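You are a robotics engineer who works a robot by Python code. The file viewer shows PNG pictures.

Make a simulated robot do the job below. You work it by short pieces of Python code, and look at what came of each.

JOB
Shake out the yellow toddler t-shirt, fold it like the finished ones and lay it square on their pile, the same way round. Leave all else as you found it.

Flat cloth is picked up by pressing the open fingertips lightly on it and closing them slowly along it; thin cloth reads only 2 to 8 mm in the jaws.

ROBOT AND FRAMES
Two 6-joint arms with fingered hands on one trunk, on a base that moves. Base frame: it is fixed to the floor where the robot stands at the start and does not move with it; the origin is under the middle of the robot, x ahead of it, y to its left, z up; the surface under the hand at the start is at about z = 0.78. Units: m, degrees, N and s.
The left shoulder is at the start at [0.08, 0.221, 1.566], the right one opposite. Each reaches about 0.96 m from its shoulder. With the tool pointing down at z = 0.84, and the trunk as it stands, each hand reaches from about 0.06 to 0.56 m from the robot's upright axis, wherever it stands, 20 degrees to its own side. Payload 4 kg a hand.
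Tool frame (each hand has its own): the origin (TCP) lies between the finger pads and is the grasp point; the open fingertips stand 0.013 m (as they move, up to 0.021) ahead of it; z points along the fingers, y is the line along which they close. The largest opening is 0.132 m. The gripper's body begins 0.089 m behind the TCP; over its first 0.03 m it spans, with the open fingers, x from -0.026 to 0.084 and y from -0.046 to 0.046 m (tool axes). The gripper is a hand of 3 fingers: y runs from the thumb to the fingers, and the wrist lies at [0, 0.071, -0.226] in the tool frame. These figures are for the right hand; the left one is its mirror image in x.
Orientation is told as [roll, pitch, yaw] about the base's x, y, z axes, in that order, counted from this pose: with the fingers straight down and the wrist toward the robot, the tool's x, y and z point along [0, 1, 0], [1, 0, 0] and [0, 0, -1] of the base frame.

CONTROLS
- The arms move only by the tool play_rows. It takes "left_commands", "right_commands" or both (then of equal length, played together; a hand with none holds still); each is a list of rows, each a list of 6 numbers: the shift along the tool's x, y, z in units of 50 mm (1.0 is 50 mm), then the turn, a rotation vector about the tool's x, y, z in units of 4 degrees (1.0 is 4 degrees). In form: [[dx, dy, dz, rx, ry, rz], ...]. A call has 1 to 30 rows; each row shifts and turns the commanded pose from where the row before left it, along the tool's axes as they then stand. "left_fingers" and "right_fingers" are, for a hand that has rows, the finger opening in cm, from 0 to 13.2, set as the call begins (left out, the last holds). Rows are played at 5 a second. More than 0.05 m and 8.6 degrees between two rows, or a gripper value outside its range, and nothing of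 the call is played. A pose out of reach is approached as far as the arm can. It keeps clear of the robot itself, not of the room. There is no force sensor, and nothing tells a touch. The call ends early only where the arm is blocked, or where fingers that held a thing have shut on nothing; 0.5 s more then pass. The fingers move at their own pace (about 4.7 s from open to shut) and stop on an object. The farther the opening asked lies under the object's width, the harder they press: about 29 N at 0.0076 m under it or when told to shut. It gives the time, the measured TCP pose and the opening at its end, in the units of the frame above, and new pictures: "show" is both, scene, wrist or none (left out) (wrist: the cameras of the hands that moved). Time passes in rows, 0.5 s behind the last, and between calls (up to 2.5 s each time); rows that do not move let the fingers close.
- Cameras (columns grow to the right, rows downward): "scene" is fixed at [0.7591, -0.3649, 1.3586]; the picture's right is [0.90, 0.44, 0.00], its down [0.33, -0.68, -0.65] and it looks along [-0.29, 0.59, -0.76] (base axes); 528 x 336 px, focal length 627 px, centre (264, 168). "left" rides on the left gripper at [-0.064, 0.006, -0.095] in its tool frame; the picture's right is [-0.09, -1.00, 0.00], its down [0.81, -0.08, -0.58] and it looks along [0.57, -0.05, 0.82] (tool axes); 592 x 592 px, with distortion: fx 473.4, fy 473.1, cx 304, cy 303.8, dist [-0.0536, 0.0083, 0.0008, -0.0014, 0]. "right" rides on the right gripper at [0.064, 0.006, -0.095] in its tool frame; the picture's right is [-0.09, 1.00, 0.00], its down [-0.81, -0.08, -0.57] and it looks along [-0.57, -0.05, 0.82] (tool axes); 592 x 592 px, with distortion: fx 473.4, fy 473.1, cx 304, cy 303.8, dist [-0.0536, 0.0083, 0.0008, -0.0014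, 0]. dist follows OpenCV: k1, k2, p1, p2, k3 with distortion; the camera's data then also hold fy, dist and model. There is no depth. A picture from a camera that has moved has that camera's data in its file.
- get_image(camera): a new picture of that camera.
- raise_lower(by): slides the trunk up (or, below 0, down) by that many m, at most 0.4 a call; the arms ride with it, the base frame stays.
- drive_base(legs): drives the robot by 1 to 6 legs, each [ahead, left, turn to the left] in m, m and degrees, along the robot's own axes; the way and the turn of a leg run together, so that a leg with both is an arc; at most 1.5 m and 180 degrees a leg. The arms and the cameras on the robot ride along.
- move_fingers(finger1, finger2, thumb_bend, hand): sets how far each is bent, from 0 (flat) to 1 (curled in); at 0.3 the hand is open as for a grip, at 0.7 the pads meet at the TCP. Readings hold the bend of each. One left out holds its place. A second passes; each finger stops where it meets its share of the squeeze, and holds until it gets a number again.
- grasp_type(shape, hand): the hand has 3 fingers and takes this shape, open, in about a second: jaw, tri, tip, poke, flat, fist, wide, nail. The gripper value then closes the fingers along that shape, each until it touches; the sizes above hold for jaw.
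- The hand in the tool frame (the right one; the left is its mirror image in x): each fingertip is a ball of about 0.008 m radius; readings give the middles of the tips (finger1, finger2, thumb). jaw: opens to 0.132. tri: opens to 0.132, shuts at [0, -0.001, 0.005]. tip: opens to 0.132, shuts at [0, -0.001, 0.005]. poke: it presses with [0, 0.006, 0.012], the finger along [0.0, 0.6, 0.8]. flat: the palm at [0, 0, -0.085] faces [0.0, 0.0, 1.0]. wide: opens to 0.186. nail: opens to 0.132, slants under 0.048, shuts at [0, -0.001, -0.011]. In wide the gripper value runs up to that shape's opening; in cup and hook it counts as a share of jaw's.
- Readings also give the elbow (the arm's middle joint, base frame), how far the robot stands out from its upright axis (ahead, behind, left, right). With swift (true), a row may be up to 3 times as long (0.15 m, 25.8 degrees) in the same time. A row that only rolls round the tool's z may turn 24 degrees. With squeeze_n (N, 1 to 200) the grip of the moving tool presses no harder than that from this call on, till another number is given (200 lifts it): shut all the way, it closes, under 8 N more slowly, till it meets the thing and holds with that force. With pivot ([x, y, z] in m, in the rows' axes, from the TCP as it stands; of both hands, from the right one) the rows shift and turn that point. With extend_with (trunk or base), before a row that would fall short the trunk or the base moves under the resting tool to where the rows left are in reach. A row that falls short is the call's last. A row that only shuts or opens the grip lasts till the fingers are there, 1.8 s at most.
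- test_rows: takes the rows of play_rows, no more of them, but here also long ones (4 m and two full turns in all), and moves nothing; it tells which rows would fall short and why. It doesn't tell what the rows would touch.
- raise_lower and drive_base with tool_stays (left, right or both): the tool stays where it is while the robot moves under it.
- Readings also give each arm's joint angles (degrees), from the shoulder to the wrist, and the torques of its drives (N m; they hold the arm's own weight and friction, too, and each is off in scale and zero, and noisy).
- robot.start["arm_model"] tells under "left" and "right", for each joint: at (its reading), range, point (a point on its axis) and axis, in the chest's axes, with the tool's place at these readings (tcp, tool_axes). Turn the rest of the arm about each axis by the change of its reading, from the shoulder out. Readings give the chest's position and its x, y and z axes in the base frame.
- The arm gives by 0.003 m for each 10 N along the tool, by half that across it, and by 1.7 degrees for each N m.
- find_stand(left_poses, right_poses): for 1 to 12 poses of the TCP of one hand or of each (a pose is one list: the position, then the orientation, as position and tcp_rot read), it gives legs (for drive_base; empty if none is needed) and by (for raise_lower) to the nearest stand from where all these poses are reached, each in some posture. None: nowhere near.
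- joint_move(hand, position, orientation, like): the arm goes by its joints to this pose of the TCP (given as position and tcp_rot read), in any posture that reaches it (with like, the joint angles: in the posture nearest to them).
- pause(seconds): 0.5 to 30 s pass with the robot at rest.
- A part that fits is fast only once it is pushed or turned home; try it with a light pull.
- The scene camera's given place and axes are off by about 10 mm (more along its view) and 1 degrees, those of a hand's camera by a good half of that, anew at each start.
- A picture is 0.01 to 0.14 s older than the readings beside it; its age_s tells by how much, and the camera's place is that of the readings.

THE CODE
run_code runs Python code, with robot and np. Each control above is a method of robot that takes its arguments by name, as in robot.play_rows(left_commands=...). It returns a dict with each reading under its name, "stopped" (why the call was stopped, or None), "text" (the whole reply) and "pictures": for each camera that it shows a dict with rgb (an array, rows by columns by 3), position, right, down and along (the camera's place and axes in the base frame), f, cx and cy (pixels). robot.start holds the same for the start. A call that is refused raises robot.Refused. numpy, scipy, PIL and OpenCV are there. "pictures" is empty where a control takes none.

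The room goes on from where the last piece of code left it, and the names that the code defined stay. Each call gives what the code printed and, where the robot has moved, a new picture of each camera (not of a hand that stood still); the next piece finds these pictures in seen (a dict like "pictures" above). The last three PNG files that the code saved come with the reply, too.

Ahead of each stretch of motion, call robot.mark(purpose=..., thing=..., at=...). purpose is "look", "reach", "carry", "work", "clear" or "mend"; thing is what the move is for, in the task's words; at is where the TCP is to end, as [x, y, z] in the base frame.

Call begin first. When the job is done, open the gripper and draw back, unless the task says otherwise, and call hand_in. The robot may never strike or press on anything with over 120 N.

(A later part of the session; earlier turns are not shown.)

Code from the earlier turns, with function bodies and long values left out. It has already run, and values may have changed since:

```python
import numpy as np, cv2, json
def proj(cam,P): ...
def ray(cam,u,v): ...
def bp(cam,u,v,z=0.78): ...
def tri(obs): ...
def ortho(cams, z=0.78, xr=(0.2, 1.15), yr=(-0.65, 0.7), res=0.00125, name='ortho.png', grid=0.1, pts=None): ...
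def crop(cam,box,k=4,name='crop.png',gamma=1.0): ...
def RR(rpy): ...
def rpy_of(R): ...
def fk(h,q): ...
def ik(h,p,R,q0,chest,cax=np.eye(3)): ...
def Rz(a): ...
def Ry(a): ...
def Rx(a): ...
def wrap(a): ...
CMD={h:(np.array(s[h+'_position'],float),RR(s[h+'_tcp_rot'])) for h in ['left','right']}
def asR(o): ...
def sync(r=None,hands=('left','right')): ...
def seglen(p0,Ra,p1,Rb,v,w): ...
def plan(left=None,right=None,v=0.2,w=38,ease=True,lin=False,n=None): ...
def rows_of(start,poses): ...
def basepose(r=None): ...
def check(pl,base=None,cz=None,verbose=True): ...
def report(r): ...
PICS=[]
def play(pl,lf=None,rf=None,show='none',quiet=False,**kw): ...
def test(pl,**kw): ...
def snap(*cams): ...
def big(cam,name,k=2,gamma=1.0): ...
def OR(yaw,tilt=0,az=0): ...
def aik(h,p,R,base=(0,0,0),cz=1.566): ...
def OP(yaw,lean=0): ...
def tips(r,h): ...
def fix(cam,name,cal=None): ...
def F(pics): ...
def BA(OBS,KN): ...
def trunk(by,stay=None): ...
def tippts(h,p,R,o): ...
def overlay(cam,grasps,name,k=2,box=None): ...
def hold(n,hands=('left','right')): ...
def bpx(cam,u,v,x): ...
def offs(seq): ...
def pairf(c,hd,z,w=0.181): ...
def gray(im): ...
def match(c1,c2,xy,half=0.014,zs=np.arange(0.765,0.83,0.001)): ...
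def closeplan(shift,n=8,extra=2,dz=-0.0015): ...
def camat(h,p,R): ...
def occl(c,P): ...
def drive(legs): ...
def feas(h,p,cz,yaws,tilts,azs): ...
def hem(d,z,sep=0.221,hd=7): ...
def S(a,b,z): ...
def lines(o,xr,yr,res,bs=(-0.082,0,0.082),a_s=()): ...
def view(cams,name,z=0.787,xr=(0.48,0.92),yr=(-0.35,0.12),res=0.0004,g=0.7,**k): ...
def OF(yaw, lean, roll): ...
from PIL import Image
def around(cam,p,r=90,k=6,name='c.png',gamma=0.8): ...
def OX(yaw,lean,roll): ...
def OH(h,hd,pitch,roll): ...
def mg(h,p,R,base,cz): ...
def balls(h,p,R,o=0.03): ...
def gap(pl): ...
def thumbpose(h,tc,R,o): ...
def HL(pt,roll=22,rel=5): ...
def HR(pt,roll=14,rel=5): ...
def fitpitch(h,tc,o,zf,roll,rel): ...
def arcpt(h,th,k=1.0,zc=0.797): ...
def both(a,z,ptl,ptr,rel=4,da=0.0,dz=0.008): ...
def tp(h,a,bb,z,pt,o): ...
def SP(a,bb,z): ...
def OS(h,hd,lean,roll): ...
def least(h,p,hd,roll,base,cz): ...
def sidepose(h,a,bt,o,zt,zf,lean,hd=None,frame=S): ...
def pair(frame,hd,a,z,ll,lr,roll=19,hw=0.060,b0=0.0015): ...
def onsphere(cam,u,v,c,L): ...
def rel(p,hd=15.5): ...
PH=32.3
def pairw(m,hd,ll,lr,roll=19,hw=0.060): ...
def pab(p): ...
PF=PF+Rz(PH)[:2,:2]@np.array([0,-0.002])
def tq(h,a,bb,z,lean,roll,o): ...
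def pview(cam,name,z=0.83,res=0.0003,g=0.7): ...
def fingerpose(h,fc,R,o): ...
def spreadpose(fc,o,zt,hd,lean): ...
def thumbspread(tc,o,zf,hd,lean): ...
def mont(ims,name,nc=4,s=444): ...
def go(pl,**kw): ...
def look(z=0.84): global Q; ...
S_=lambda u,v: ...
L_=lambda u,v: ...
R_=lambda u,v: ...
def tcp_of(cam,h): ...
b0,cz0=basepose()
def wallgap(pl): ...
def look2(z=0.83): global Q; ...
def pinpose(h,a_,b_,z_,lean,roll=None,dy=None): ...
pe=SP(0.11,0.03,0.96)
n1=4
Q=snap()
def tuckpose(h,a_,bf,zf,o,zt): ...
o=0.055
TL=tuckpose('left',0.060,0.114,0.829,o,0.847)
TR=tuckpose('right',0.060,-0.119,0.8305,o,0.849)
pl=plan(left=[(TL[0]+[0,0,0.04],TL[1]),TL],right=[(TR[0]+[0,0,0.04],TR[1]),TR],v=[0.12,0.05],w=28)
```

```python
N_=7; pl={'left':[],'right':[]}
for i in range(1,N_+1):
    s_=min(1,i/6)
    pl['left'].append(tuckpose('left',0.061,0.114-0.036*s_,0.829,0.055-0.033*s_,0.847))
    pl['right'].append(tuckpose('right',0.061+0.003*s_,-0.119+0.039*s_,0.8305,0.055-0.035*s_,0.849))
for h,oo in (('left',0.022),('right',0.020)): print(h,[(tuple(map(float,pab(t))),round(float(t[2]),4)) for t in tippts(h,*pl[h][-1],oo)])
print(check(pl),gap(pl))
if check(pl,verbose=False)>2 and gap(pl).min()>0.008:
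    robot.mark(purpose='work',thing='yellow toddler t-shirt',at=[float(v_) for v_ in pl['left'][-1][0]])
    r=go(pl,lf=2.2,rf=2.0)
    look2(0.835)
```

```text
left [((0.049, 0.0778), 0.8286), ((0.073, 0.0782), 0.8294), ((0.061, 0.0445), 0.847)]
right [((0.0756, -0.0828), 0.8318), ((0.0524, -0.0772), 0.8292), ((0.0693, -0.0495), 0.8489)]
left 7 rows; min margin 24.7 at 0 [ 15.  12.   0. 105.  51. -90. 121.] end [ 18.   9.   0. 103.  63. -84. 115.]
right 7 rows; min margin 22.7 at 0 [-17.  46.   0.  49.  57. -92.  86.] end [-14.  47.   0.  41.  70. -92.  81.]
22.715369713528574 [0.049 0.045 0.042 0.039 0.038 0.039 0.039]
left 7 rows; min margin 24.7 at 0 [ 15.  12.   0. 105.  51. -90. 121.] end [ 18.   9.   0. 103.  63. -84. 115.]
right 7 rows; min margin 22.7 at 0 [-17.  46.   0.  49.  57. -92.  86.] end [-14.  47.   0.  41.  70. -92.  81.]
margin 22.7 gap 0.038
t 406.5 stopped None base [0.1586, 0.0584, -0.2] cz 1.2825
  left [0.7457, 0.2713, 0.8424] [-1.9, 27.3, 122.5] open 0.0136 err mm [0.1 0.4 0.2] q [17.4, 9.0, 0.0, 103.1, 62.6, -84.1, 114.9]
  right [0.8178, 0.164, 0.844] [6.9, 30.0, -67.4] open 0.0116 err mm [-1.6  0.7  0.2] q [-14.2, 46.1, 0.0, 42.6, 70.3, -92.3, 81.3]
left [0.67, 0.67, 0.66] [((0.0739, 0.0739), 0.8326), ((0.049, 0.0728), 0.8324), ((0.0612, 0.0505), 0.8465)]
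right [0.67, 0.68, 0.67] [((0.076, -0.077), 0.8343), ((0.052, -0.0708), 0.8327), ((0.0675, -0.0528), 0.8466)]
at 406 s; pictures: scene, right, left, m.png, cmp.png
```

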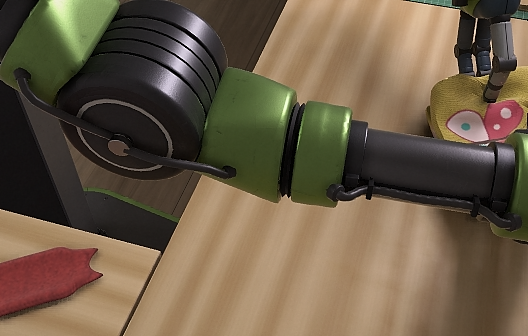

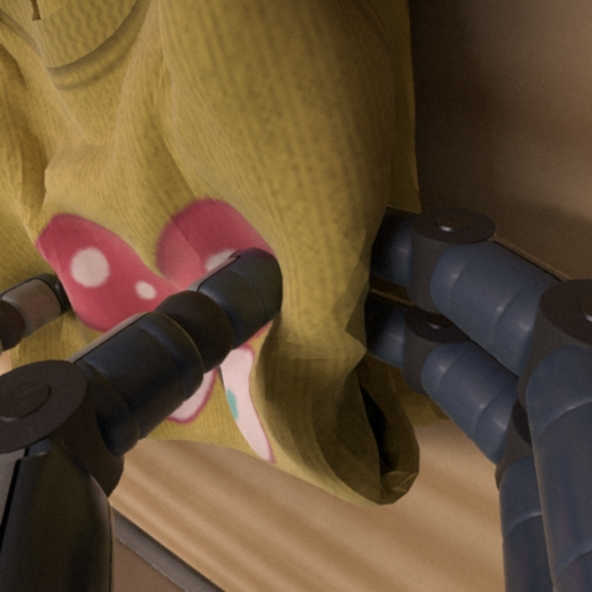

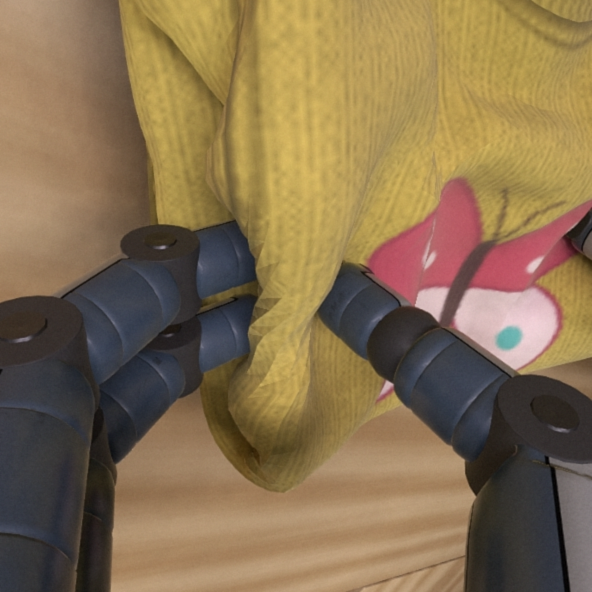

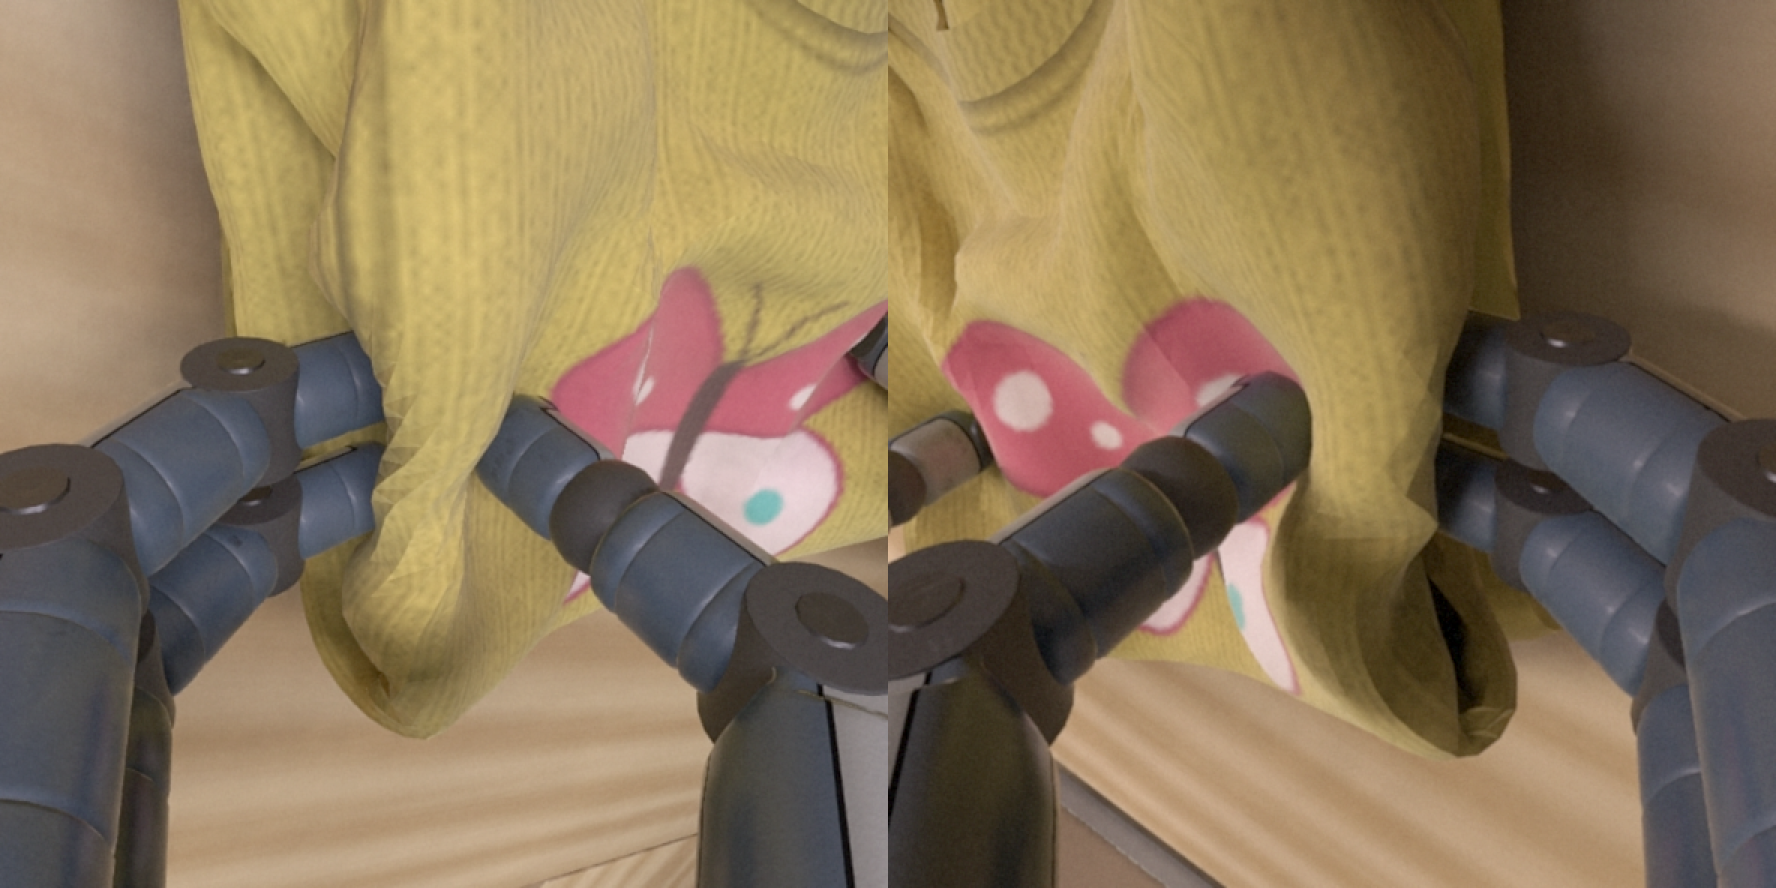

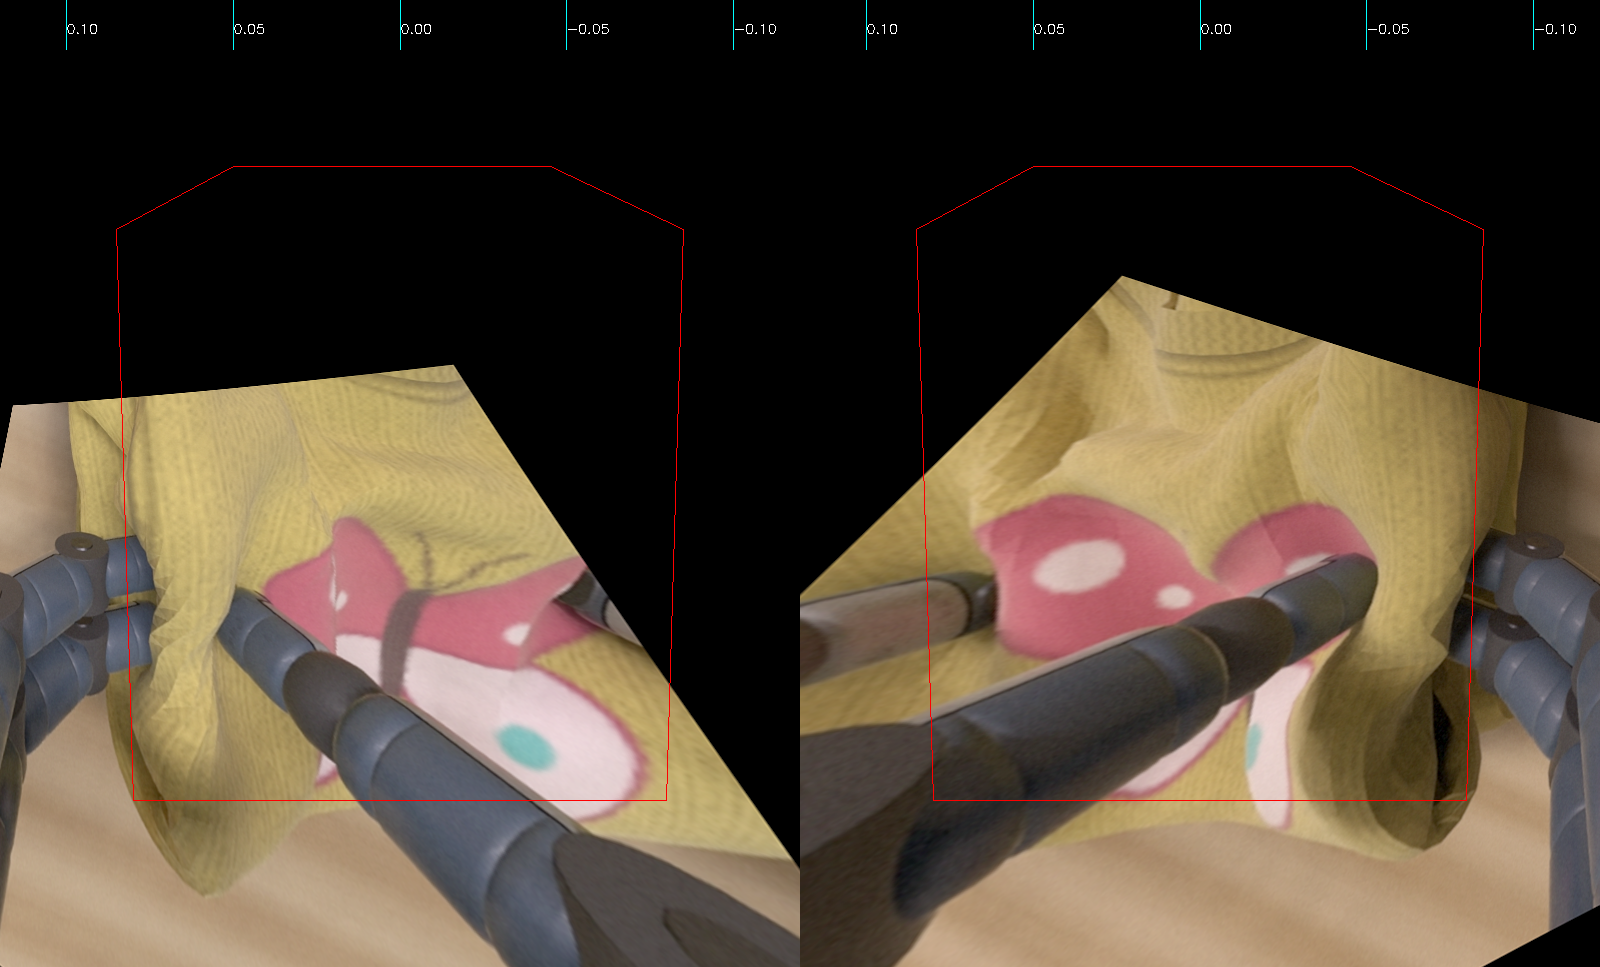

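```python
N_=7; pl={'left':[],'right':[]}
for i in range(1,N_+1):
    s_=max(0,1-i/7)
    pl['left'].append(tuckpose('left',0.061,0.114-0.036*s_,0.831,0.055-0.033*s_,0.849))
    pl['right'].append(tuckpose('right',0.061+0.003*s_,-0.119+0.039*s_,0.832,0.055-0.035*s_,0.8505))
robot.mark(purpose='clear',thing='yellow toddler t-shirt',at=[float(v_) for v_ in pl['left'][-1][0]])
r=go(pl,lf=5.5,rf=5.5)
look2(0.835)
```

```text
left 7 rows; min margin 23.7 at 6 [ 14.  12.   0. 105.  50. -91. 121.] end [ 14.  12.   0. 105.  50. -91. 121.]
right 7 rows; min margin 22.4 at 6 [-17.  46.   0.  49.  55. -93.  87.] end [-17.  46.   0.  49.  55. -93.  87.]
margin 22.4 gap 0.038
t 408.4 stopped None base [0.1586, 0.0584, -0.2] cz 1.2825
  left [0.7362, 0.2853, 0.8451] [-2.1, 14.5, 122.5] open 0.0554 err mm [-0.1 -0.4  0.4] q [14.3, 11.6, 0.0, 106.0, 49.8, -91.0, 121.1]
  right [0.8278, 0.1484, 0.8459] [6.6, 15.1, -67.4] open 0.0554 err mm [-2.3  1.2 -0. ] q [-16.8, 45.5, 0.0, 50.8, 55.6, -93.3, 87.4]
left [0.53, 0.53, 0.53] [((0.0726, 0.1142), 0.8312), ((0.0497, 0.114), 0.8311), ((0.0605, 0.0441), 0.8503)]
right [0.53, 0.53, 0.53] [((0.0709, -0.1197), 0.8332), ((0.0479, -0.1152), 0.8311), ((0.0712, -0.0479), 0.8521)]
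at 408 s; pictures: scene, right, left, m.png, cmp.png
```

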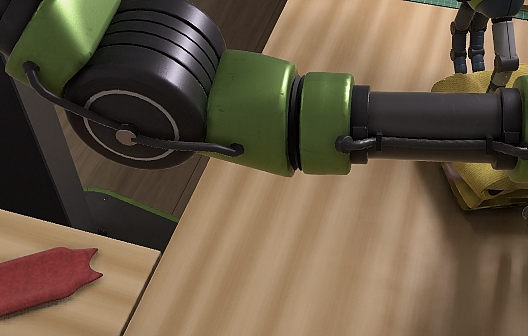

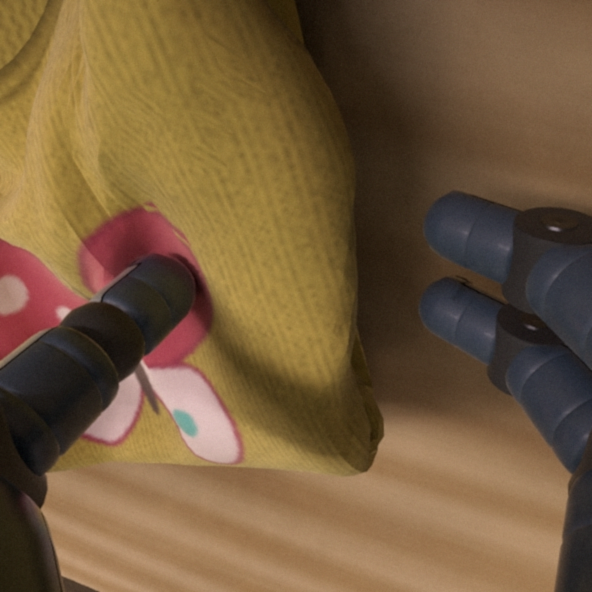

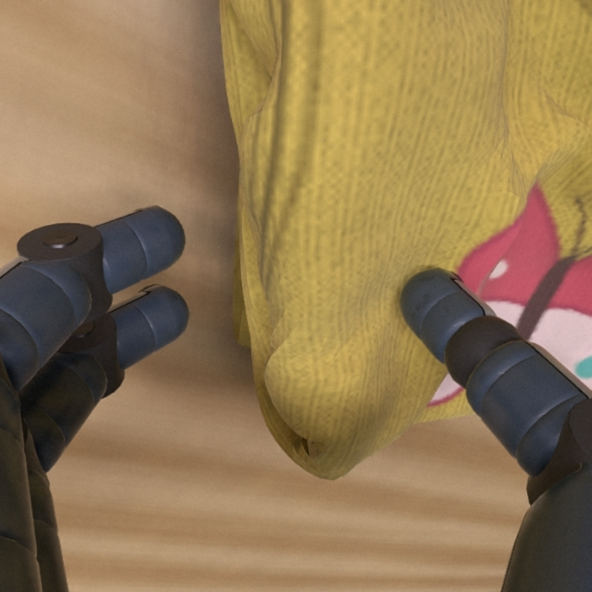

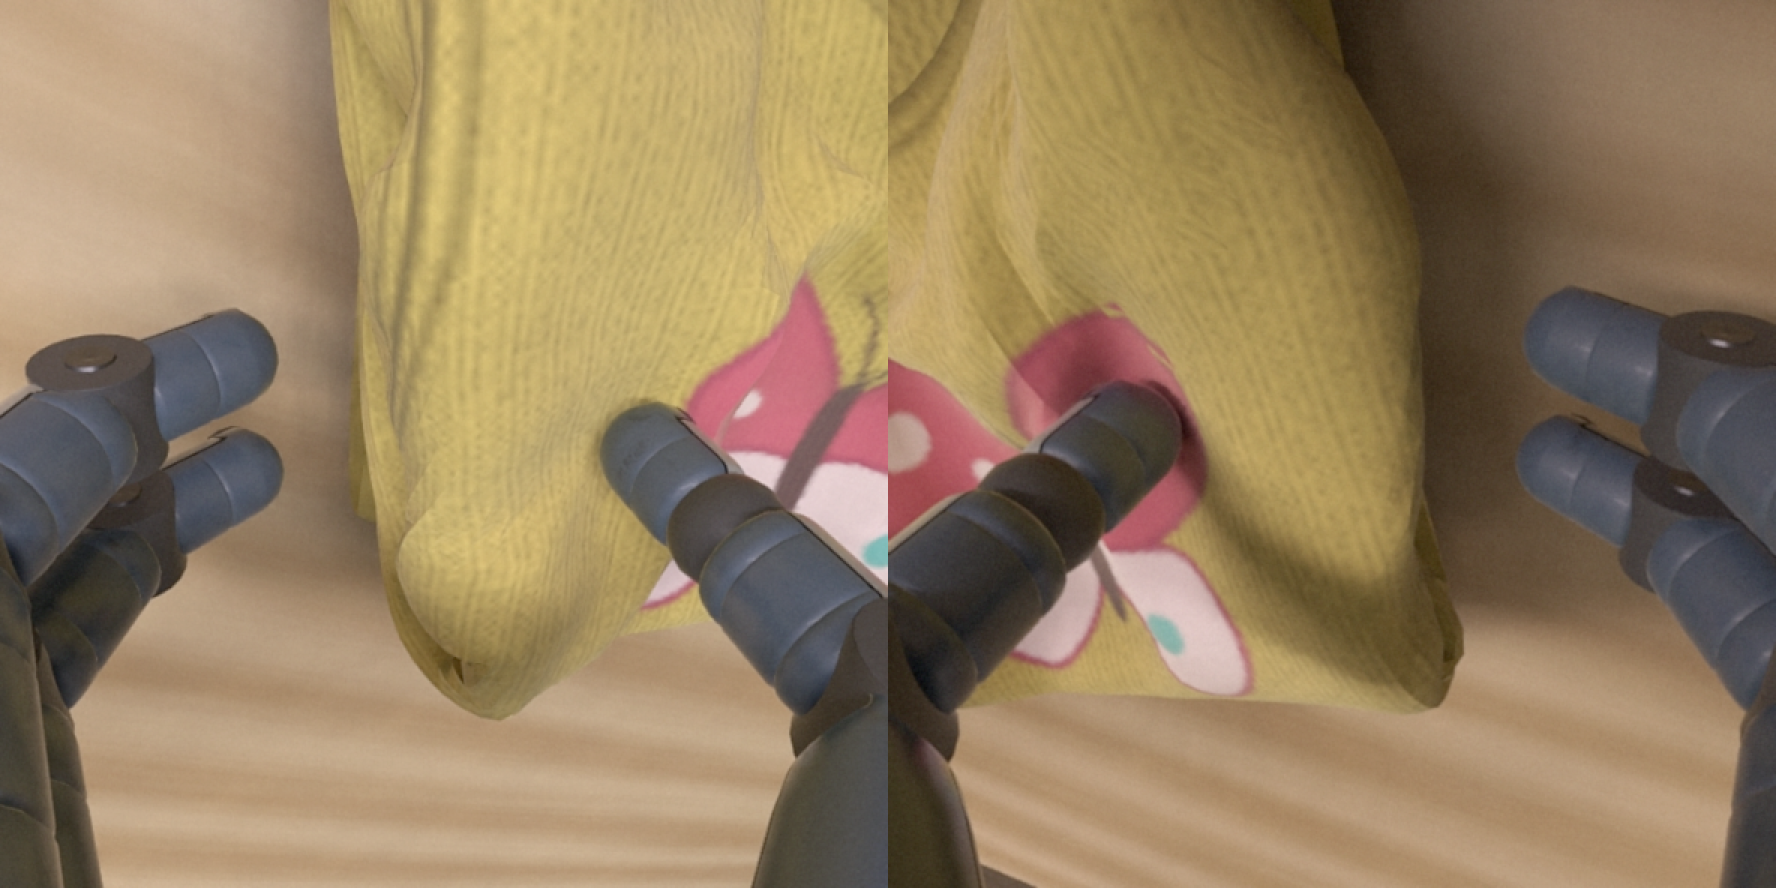

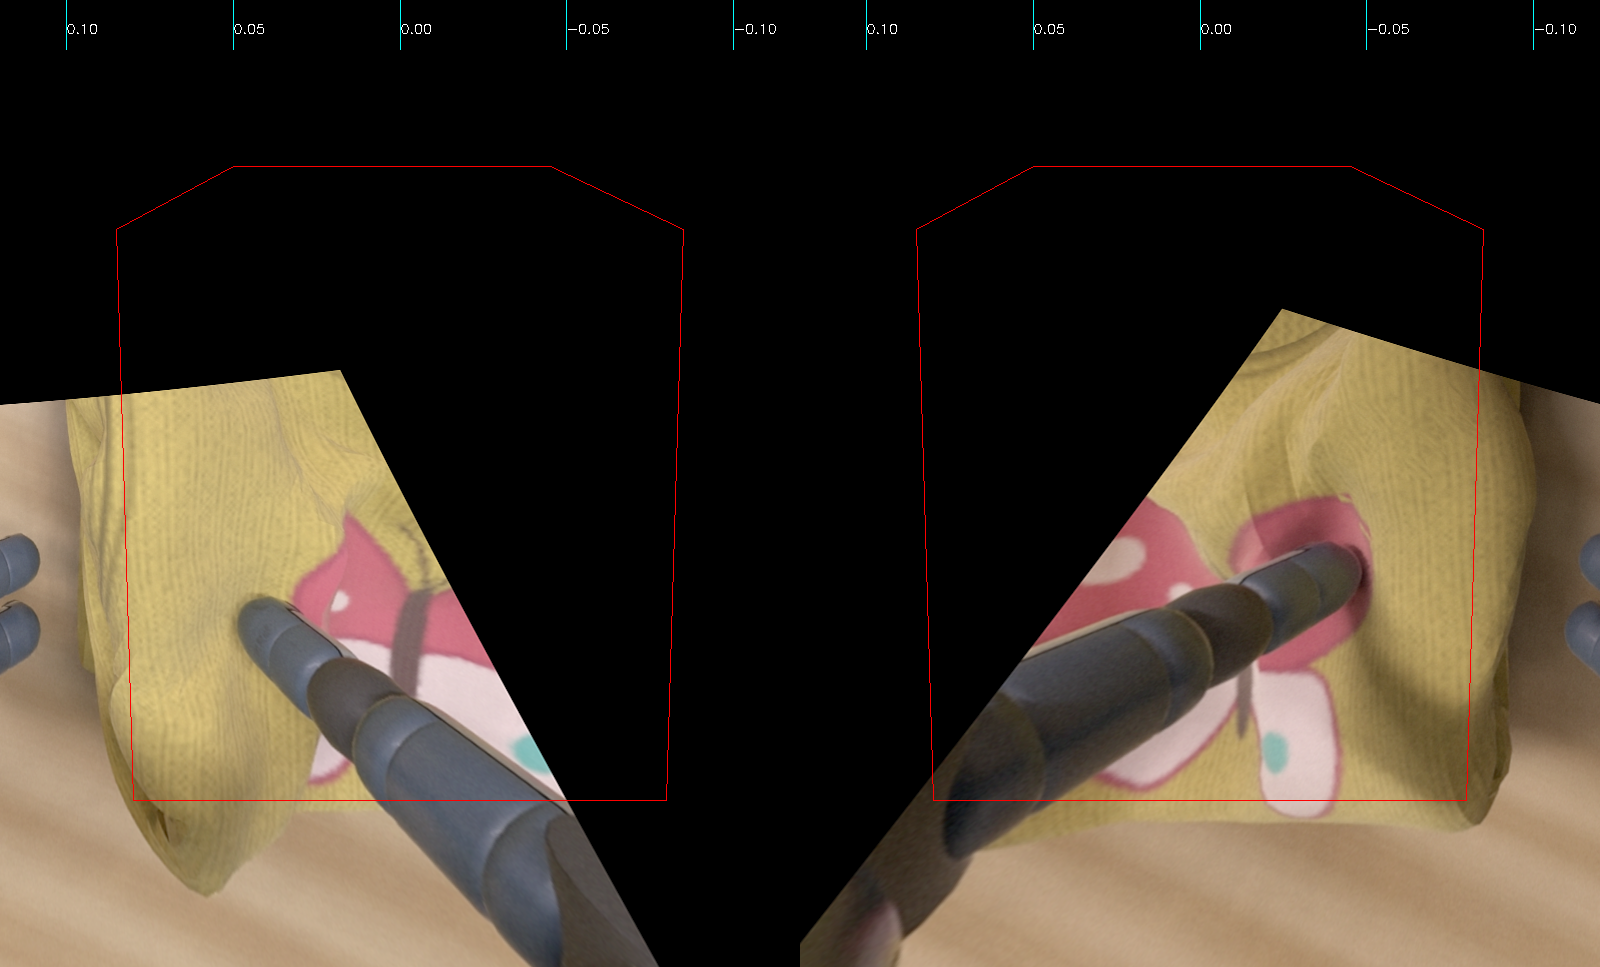

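```python
pe=SP(0.11,0.03,0.96)
robot.mark(purpose='clear',thing='yellow toddler t-shirt',at=[float(v_) for v_ in pe])
r=go(plan(left=[(CMD['left'][0]+[0,0,0.035],CMD['left'][1])],right=[(CMD['right'][0]+[0,0,0.035],CMD['right'][1])],n=3),quiet=True)
r=go(plan(left=[(pe,OS('left',PH,25,0))],right=[(SP(0.06,-0.20,0.95),OS('right',PH,28,26))],v=0.14,w=28),lf=9,rf=9)
look(0.835)
```

```text
left 3 rows; min margin 20.2 at 2 [ 14.  14.   0. 109.  50. -95. 125.] end [ 14.  14.   0. 109.  50. -95. 125.]
right 3 rows; min margin 19.3 at 2 [-17.  47.   0.  55.  56. -96.  91.] end [-17.  47.   0.  55.  56. -96.  91.]
margin 19.3 gap 0.053
left [0.53, 0.53, 0.53] [((0.0731, 0.1149), 0.8661), ((0.0502, 0.1147), 0.8659), ((0.061, 0.0448), 0.885)]
right [0.53, 0.53, 0.53] [((0.0709, -0.1195), 0.8676), ((0.0479, -0.1149), 0.8655), ((0.0713, -0.0477), 0.8865)]
left 6 rows; min margin 20.4 at 0 [ 13.  15.   0. 110.  48. -95. 126.] end [  0.  23.   0. 113.  22. -93. 123.]
right 6 rows; min margin 13.4 at 5 [  -3.   47.    0.   58.   73. -102.   75.] end [  -3.   47.    0.   58.   73. -102.   75.]
margin 13.4 gap 0.059
t 412.1 stopped None base [0.1586, 0.0584, -0.2] cz 1.2825
  left [0.8055, 0.2685, 0.96] [-25.3, -0.2, 122.4] open 0.0893 err mm [ 0.5 -0.4  0. ] q [-0.3, 22.1, 0.0, 113.3, 21.2, -93.1, 122.8]
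  right [0.8856, 0.05, 0.9495] [27.5, 26.0, -57.7] open 0.0887 err mm [-0.1  2.2 -0.5] q [-2.7, 46.1, 0.0, 58.8, 73.0, -101.8, 75.5]
left [0.43, 0.43, 0.43] [((0.1231, 0.0817), 0.9604), ((0.1017, 0.0829), 0.951), ((0.1129, -0.0245), 0.9561)]
right [0.43, 0.43, 0.43] [((0.0743, -0.2465), 0.927), ((0.0526, -0.2412), 0.9171), ((0.0625, -0.1482), 0.9696)]
at 412 s; pictures: scene, right, left, pl.png, l.png, r.png
```

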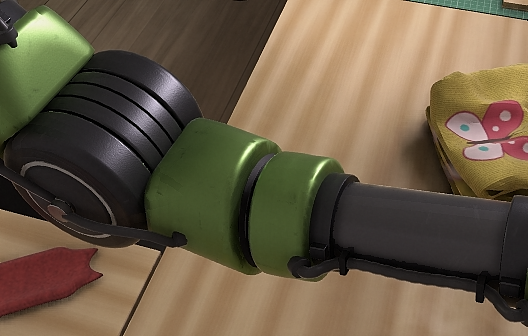

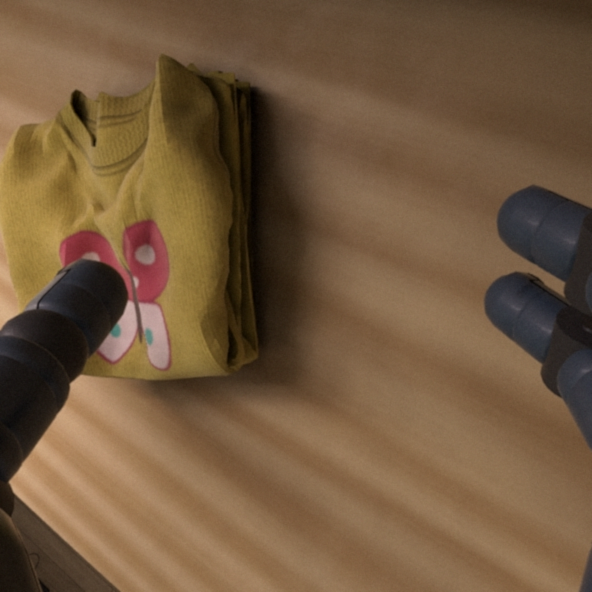

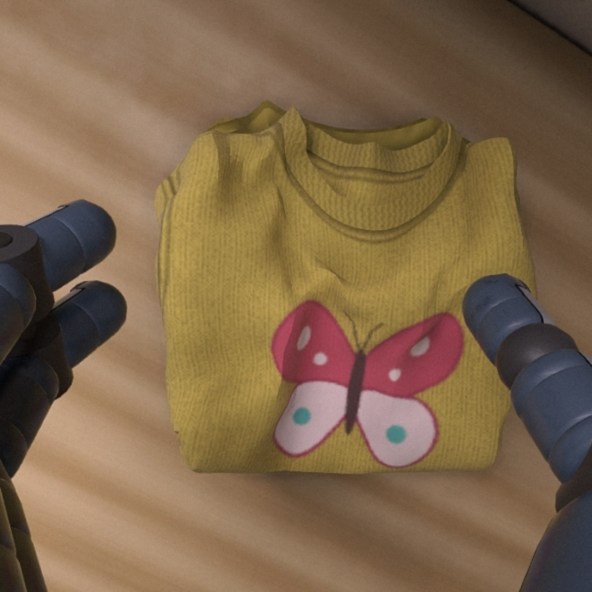

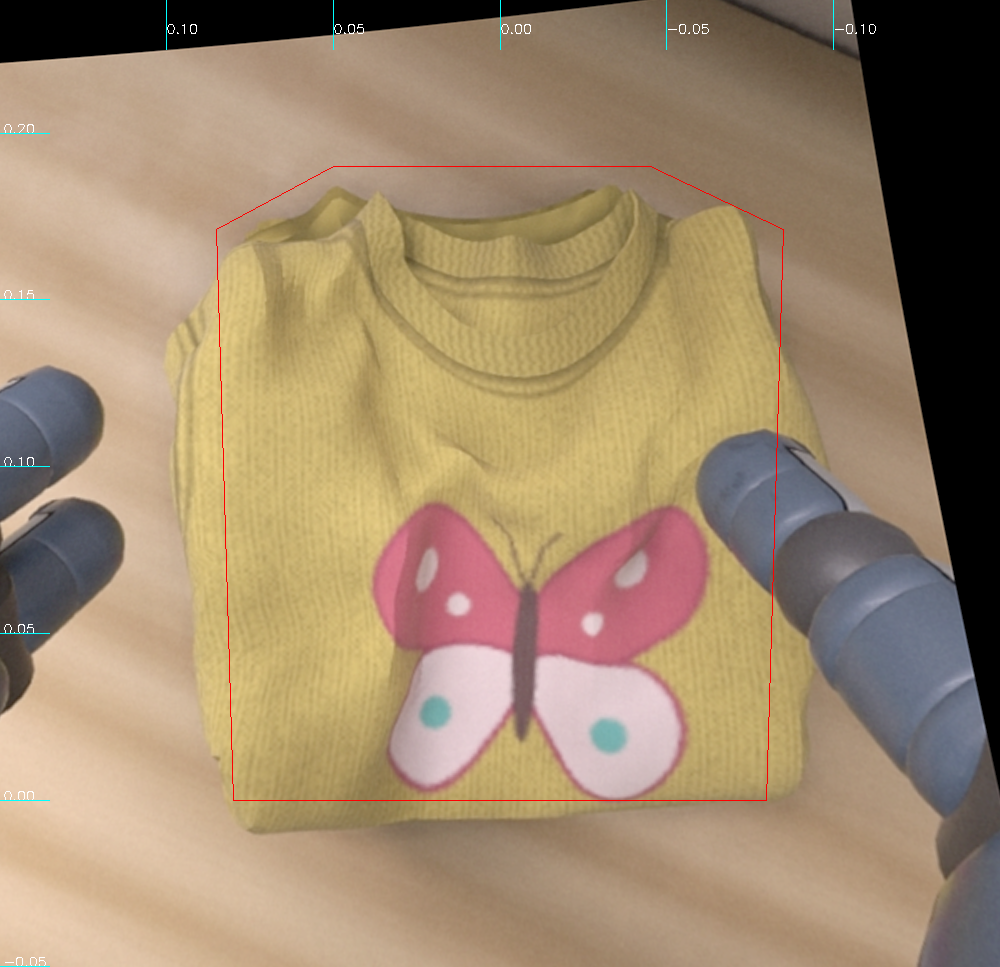

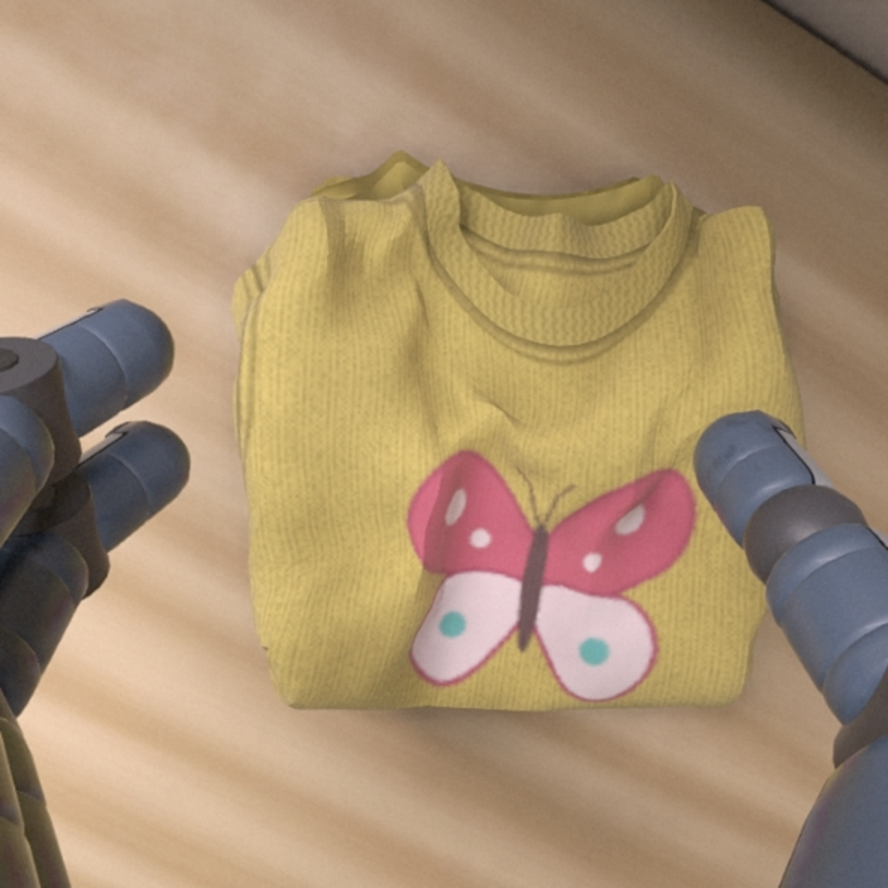

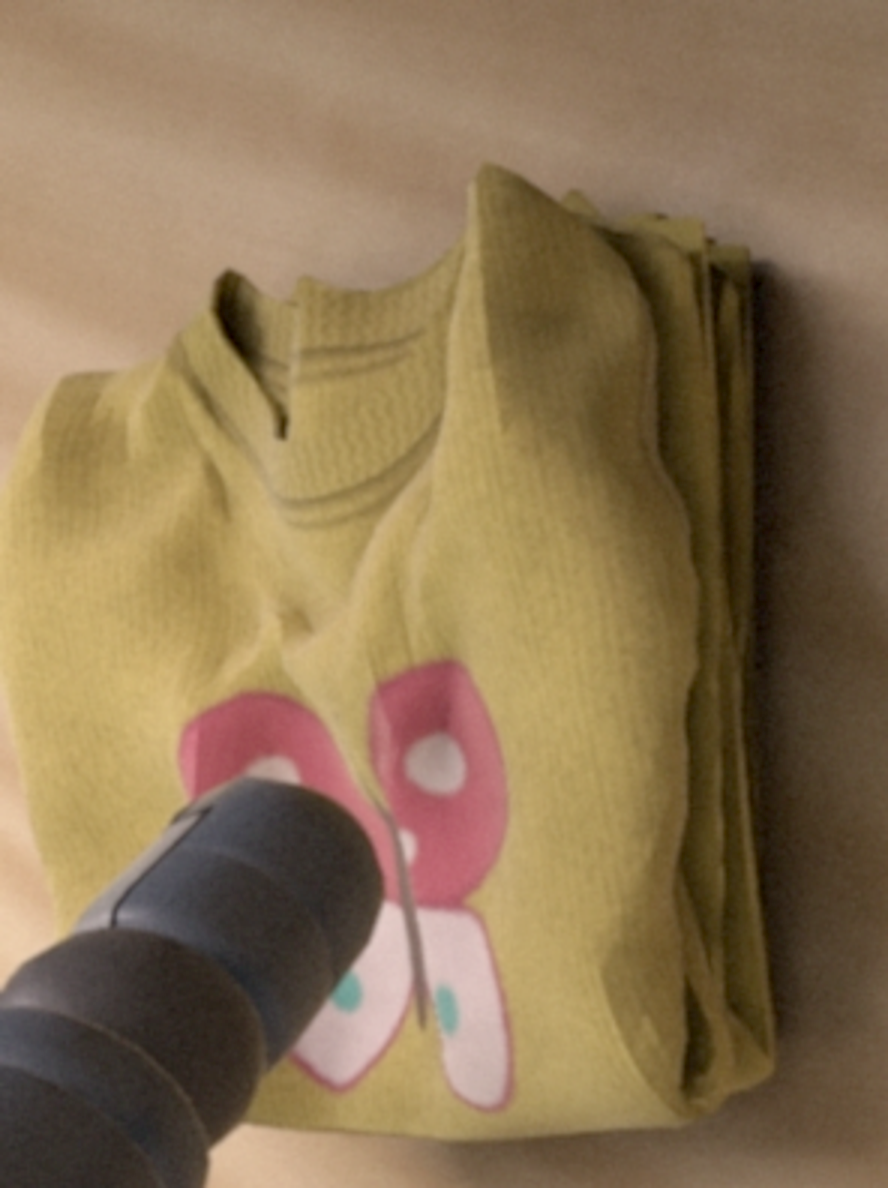

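```python
Q=snap()
for n,cam,(u,v) in (('R edge, left cam','left',(803/1.5,430/1.5)),('R edge, right cam','right',(697/3,600/3)),('L edge, left cam','left',(236/1.5,400/1.5)),('L hem, left cam','left',(231/1.5,305/1.5)),('L edge near, left cam','left',(250/1.5,560/1.5)),('L edge, right cam','right',(0/3,620/3)),('L edge, right cam2','right',(35/3,850/3)),('L edge, scene','scene',(500,68))):
    print(n,[(z,tuple(map(float,pab(bp(Q[cam],u,v,z))))) for z in (0.815,0.825,0.835,0.845,0.855,0.865)])
for n,ob in {'R big':[L_(631,519),R_(436,765)],'R dot':[L_(594,651),R_(447,1010)],'L dot':[L_(453,624),R_(346,992)],'tail':[L_(523,650),R_(423,1027)],'V':[L_(555,360),R_(315,524)],'R sh':[L_(760,208),R_(486,164)],'L sh':[L_(318,198),R_(65,375)],'L wingtop':[L_(468,451),R_(255,692)],'R wingtop':[L_(668,470),R_(440,660)],'Rlow tip':[L_(590,700),R_(488,1110)],'L wing out':[L_(408,515),R_(180,750)]}.items():
    P,e=tri(ob); print(n,pab(P),round(P[2],4),e)
crop(Q['scene'],(400,50,528,210),7,'s.png',0.8)
# dense stereo by plane sweep between the two hand cameras
def sweep(c1,c2,zs,res=0.001):
    A_=np.arange(0.21,-0.03,-res); B_=np.arange(0.12,-0.12,-res); aa,bb=np.meshgrid(A_,B_,indexing='ij'); h_=np.radians(PH)
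    sc=[]
    for z in zs:
        X=np.stack([PF[0]+aa*np.cos(h_)-bb*np.sin(h_),PF[1]+aa*np.sin(h_)+bb*np.cos(h_),np.full_like(aa,z)],-1).reshape(-1,3)
        ims=[]
        for c in (c1,c2):
            uv=np.nan_to_num(proj(c,X),nan=-1).reshape(*aa.shape,2).astype(np.float32)
            ims.append(cv2.remap(np.log(c['rgb'].astype(np.float32)+8)[...,1],uv[...,0],uv[...,1],cv2.INTER_LINEAR))
        g=lambda x_:cv2.GaussianBlur(x_,(0,0),6)
        u_,v_=[x_-g(x_) for x_ in ims]
        sc.append(g(u_*v_)/np.sqrt(g(u_*u_)*g(v_*v_)+1e-9))
    return A_,B_,np.array(sc)
```

```text
R edge, left cam [(0.815, (0.1038, -0.1079)), (0.825, (0.1047, -0.1024)), (0.835, (0.1056, -0.0968)), (0.845, (0.1066, -0.0912)), (0.855, (0.1075, -0.0857)), (0.865, (0.1084, -0.0801))]
R edge, right cam [(0.815, (0.1022, -0.0803)), (0.825, (0.101, -0.0877)), (0.835, (0.0998, -0.0952)), (0.845, (0.0986, -0.1026)), (0.855, (0.0973, -0.11)), (0.865, (0.0961, -0.1174))]
L edge, left cam [(0.815, (0.0978, 0.1031)), (0.825, (0.0989, 0.1005)), (0.835, (0.1001, 0.0979)), (0.845, (0.1012, 0.0952)), (0.855, (0.1024, 0.0926)), (0.865, (0.1035, 0.09))]
L hem, left cam [(0.815, (0.1313, 0.1061)), (0.825, (0.1312, 0.1034)), (0.835, (0.131, 0.1006)), (0.845, (0.1309, 0.0979)), (0.855, (0.1307, 0.0951)), (0.865, (0.1306, 0.0924))]
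L edge near, left cam [(0.815, (0.0379, 0.096)), (0.825, (0.0414, 0.0937)), (0.835, (0.0449, 0.0913)), (0.845, (0.0484, 0.0889)), (0.855, (0.0518, 0.0866)), (0.865, (0.0553, 0.0842))]
L edge, right cam [(0.815, (0.1268, 0.1677)), (0.825, (0.1245, 0.1497)), (0.835, (0.1222, 0.1317)), (0.845, (0.1199, 0.1137)), (0.855, (0.1177, 0.0957)), (0.865, (0.1154, 0.0777))]
L edge, right cam2 [(0.815, (0.06, 0.1675)), (0.825, (0.0606, 0.1496)), (0.835, (0.0612, 0.1316)), (0.845, (0.0618, 0.1136)), (0.855, (0.0623, 0.0956)), (0.865, (0.0629, 0.0776))]
L edge, scene [(0.815, (0.1129, 0.123)), (0.825, (0.1059, 0.1118)), (0.835, (0.0989, 0.1007)), (0.845, (0.0919, 0.0896)), (0.855, (0.0849, 0.0785)), (0.865, (0.0779, 0.0674))]
R big [ 0.0732 -0.036 ] 0.847 [array([ 0.4, -1.7]), array([-0.2,  1.3])]
R dot [ 0.0241 -0.0296] 0.8458 [array([-0.1,  0.4]), array([ 0.1, -0.4])]
L dot [0.0242 0.0189] 0.8311 [array([-0.2,  0.8]), array([ 0.2, -0.8])]
tail [ 0.017  -0.0072] 0.8329 [array([-0.1,  0.4]), array([ 0.1, -0.5])]
V [ 0.124  -0.0058] 0.844 [array([ 1.1, -3.7]), array([0. , 2.9])]
R sh [ 0.1783 -0.0661] 0.8464 [array([ 2.9, -6.1]), array([0.8, 5.8])]
L sh [0.1684 0.0721] 0.845 [array([ 1.7, -6.8]), array([0.6, 4.6])]
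L wingtop [0.0919 0.0197] 0.8445 [array([ 0.8, -2.9]), array([-0.2,  2.1])]
R wingtop [ 0.0922 -0.0449] 0.8513 [array([ 1. , -3.4]), array([-0.3,  2.9])]
Rlow tip [ 0.002  -0.0321] 0.8402 [array([-0.2,  1.4]), array([ 0.4, -1.3])]
L wing out [0.0765 0.0365] 0.855 [array([  3.6, -12.6]), array([-2.,  9.])]
at 412 s; pictures: s.png
```

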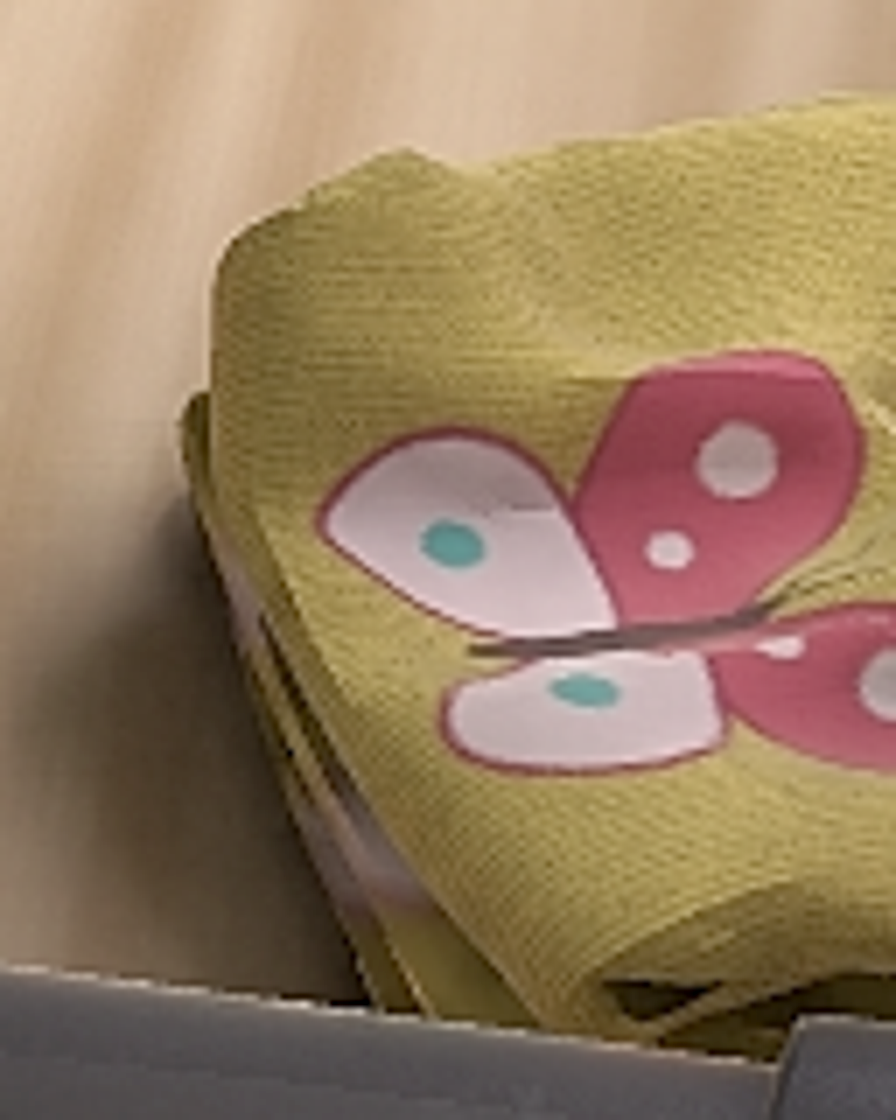

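```python
best=[]
for le in (15,25,35):
  for ro in (35,45,55):
    for (a_,b_,z_) in ((0.07,0.19,0.90),(0.06,0.17,0.89),(0.06,0.20,0.88)):
        Rm=OS('left',PH,le,ro); p_=SP(a_,b_,z_)
        cpos=p_+Rm@[-0.064,0.006,-0.095]
        cam=dict(Q['left'],position=cpos,right=Rm@np.array([-0.09,-1,0]),down=Rm@np.array([0.81,-0.08,-0.58]),along=Rm@np.array([0.57,-0.05,0.82]))
        uv=[proj(cam,SP(aa,0.09,0.835)).round() for aa in (0,0.09,0.17)]
        low=min(c[2]-rad for c,rad in balls('left',p_,Rm,0.13))
        print(le,ro,(a_,b_,z_),round(mg('left',p_,Rm,b0,cz0)),'elev',round(np.degrees(np.arctan2(cpos[2]-0.835,pab(cpos)[1]-0.09))),uv,round(low,3))
```

```text
15 35 (0.07, 0.19, 0.9) 24 elev 42 [array([374., 357.]), array([401., 180.]), array([429., -18.])] 0.863
15 35 (0.06, 0.17, 0.89) 27 elev 44 [array([361., 355.]), array([389., 157.]), array([419., -68.])] 0.853
15 35 (0.06, 0.2, 0.88) 24 elev 36 [array([420., 351.]), array([454., 163.]), array([491., -48.])] 0.843
15 45 (0.07, 0.19, 0.9) 27 elev 37 [array([335., 349.]), array([356., 174.]), array([378., -20.])] 0.849
15 45 (0.06, 0.17, 0.89) 29 elev 38 [array([326., 348.]), array([348., 153.]), array([372., -69.])] 0.839
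15 45 (0.06, 0.2, 0.88) 25 elev 32 [array([380., 340.]), array([407., 157.]), array([437., -46.])] 0.829
15 55 (0.07, 0.19, 0.9) 28 elev 32 [array([295., 344.]), array([311., 169.]), array([328., -24.])] 0.837
15 55 (0.06, 0.17, 0.89) 30 elev 33 [array([291., 344.]), array([307., 148.]), array([326., -73.])] 0.827
15 55 (0.06, 0.2, 0.88) 26 elev 27 [array([340., 332.]), array([362., 152.]), array([385., -47.])] 0.817
25 35 (0.07, 0.19, 0.9) 26 elev 42 [array([373., 401.]), array([394., 221.]), array([412.,  43.])] 0.86
25 35 (0.06, 0.17, 0.89) 26 elev 44 [array([360., 396.]), array([382., 196.]), array([402.,  -2.])] 0.85
25 35 (0.06, 0.2, 0.88) 27 elev 37 [array([420., 393.]), array([444., 203.]), array([466.,  16.])] 0.84
25 45 (0.07, 0.19, 0.9) 31 elev 37 [array([333., 394.]), array([350., 217.]), array([366.,  43.])] 0.847
25 45 (0.06, 0.17, 0.89) 30 elev 39 [array([324., 390.]), array([343., 193.]), array([360.,  -2.])] 0.837
25 45 (0.06, 0.2, 0.88) 32 elev 32 [array([379., 383.]), array([399., 200.]), array([418.,  20.])] 0.827
25 55 (0.07, 0.19, 0.9) 36 elev 33 [array([293., 389.]), array([307., 213.]), array([321.,  40.])] 0.835
25 55 (0.06, 0.17, 0.89) 35 elev 33 [array([288., 386.]), array([304., 189.]), array([319.,  -5.])] 0.825
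25 55 (0.06, 0.2, 0.88) 34 elev 27 [array([338., 376.]), array([355., 196.]), array([372.,  20.])] 0.815
35 35 (0.07, 0.19, 0.9) 23 elev 42 [array([374., 447.]), array([388., 262.]), array([399.,  99.])] 0.856
35 35 (0.06, 0.17, 0.89) 23 elev 44 [array([361., 437.]), array([376., 234.]), array([388.,  56.])] 0.846
35 35 (0.06, 0.2, 0.88) 24 elev 37 [array([423., 436.]), array([437., 242.]), array([447.,  74.])] 0.836
35 45 (0.07, 0.19, 0.9) 27 elev 37 [array([332., 441.]), array([346., 259.]), array([357., 100.])] 0.844
35 45 (0.06, 0.17, 0.89) 27 elev 39 [array([323., 432.]), array([338., 232.]), array([350.,  57.])] 0.834
35 45 (0.06, 0.2, 0.88) 29 elev 32 [array([379., 428.]), array([393., 241.]), array([404.,  78.])] 0.824
35 55 (0.07, 0.19, 0.9) 32 elev 33 [array([290., 437.]), array([303., 256.]), array([315.,  97.])] 0.833
35 55 (0.06, 0.17, 0.89) 32 elev 33 [array([285., 429.]), array([300., 229.]), array([313.,  55.])] 0.823
35 55 (0.06, 0.2, 0.88) 34 elev 27 [array([337., 422.]), array([350., 239.]), array([361.,  80.])] 0.813
at 412 s; pictures: none, as the robot has not moved
```

```python
Rm=OS('left',PH,28,46); p_=SP(0.07,0.19,0.90)
ims=[]
for i in (0,4):
    c=PICS[i]['left']; im=(255*(c['rgb']/255.)**0.75).astype(np.uint8).copy()
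    for cc,rad in balls('left',p_,Rm,0.13):
        uv=proj(c,[cc[0],cc[1],0.78])
        if np.all(np.isfinite(uv)): cv2.circle(im,tuple(int(v_) for v_ in uv),4,(255,0,0),-1)
    ims.append(im)
print([(c.round(3),rad) for c,rad in balls('left',p_,Rm,0.13)])
Image.fromarray(np.hstack(ims)).resize((1776,888)).save('m.png')
```

```text
[(array([0.642, 0.465, 0.981]), 0.026), (array([0.616, 0.449, 0.99 ]), 0.02), (array([0.597, 0.417, 0.974]), 0.046), (array([0.561, 0.431, 1.004]), 0.045), (array([0.519, 0.447, 1.039]), 0.055), (array([0.493, 0.489, 0.988]), 0.06), (array([0.628, 0.428, 0.859]), 0.014), (array([0.642, 0.446, 0.867]), 0.014), (array([0.692, 0.346, 0.974]), 0.014)]
at 412 s; pictures: m.png
```

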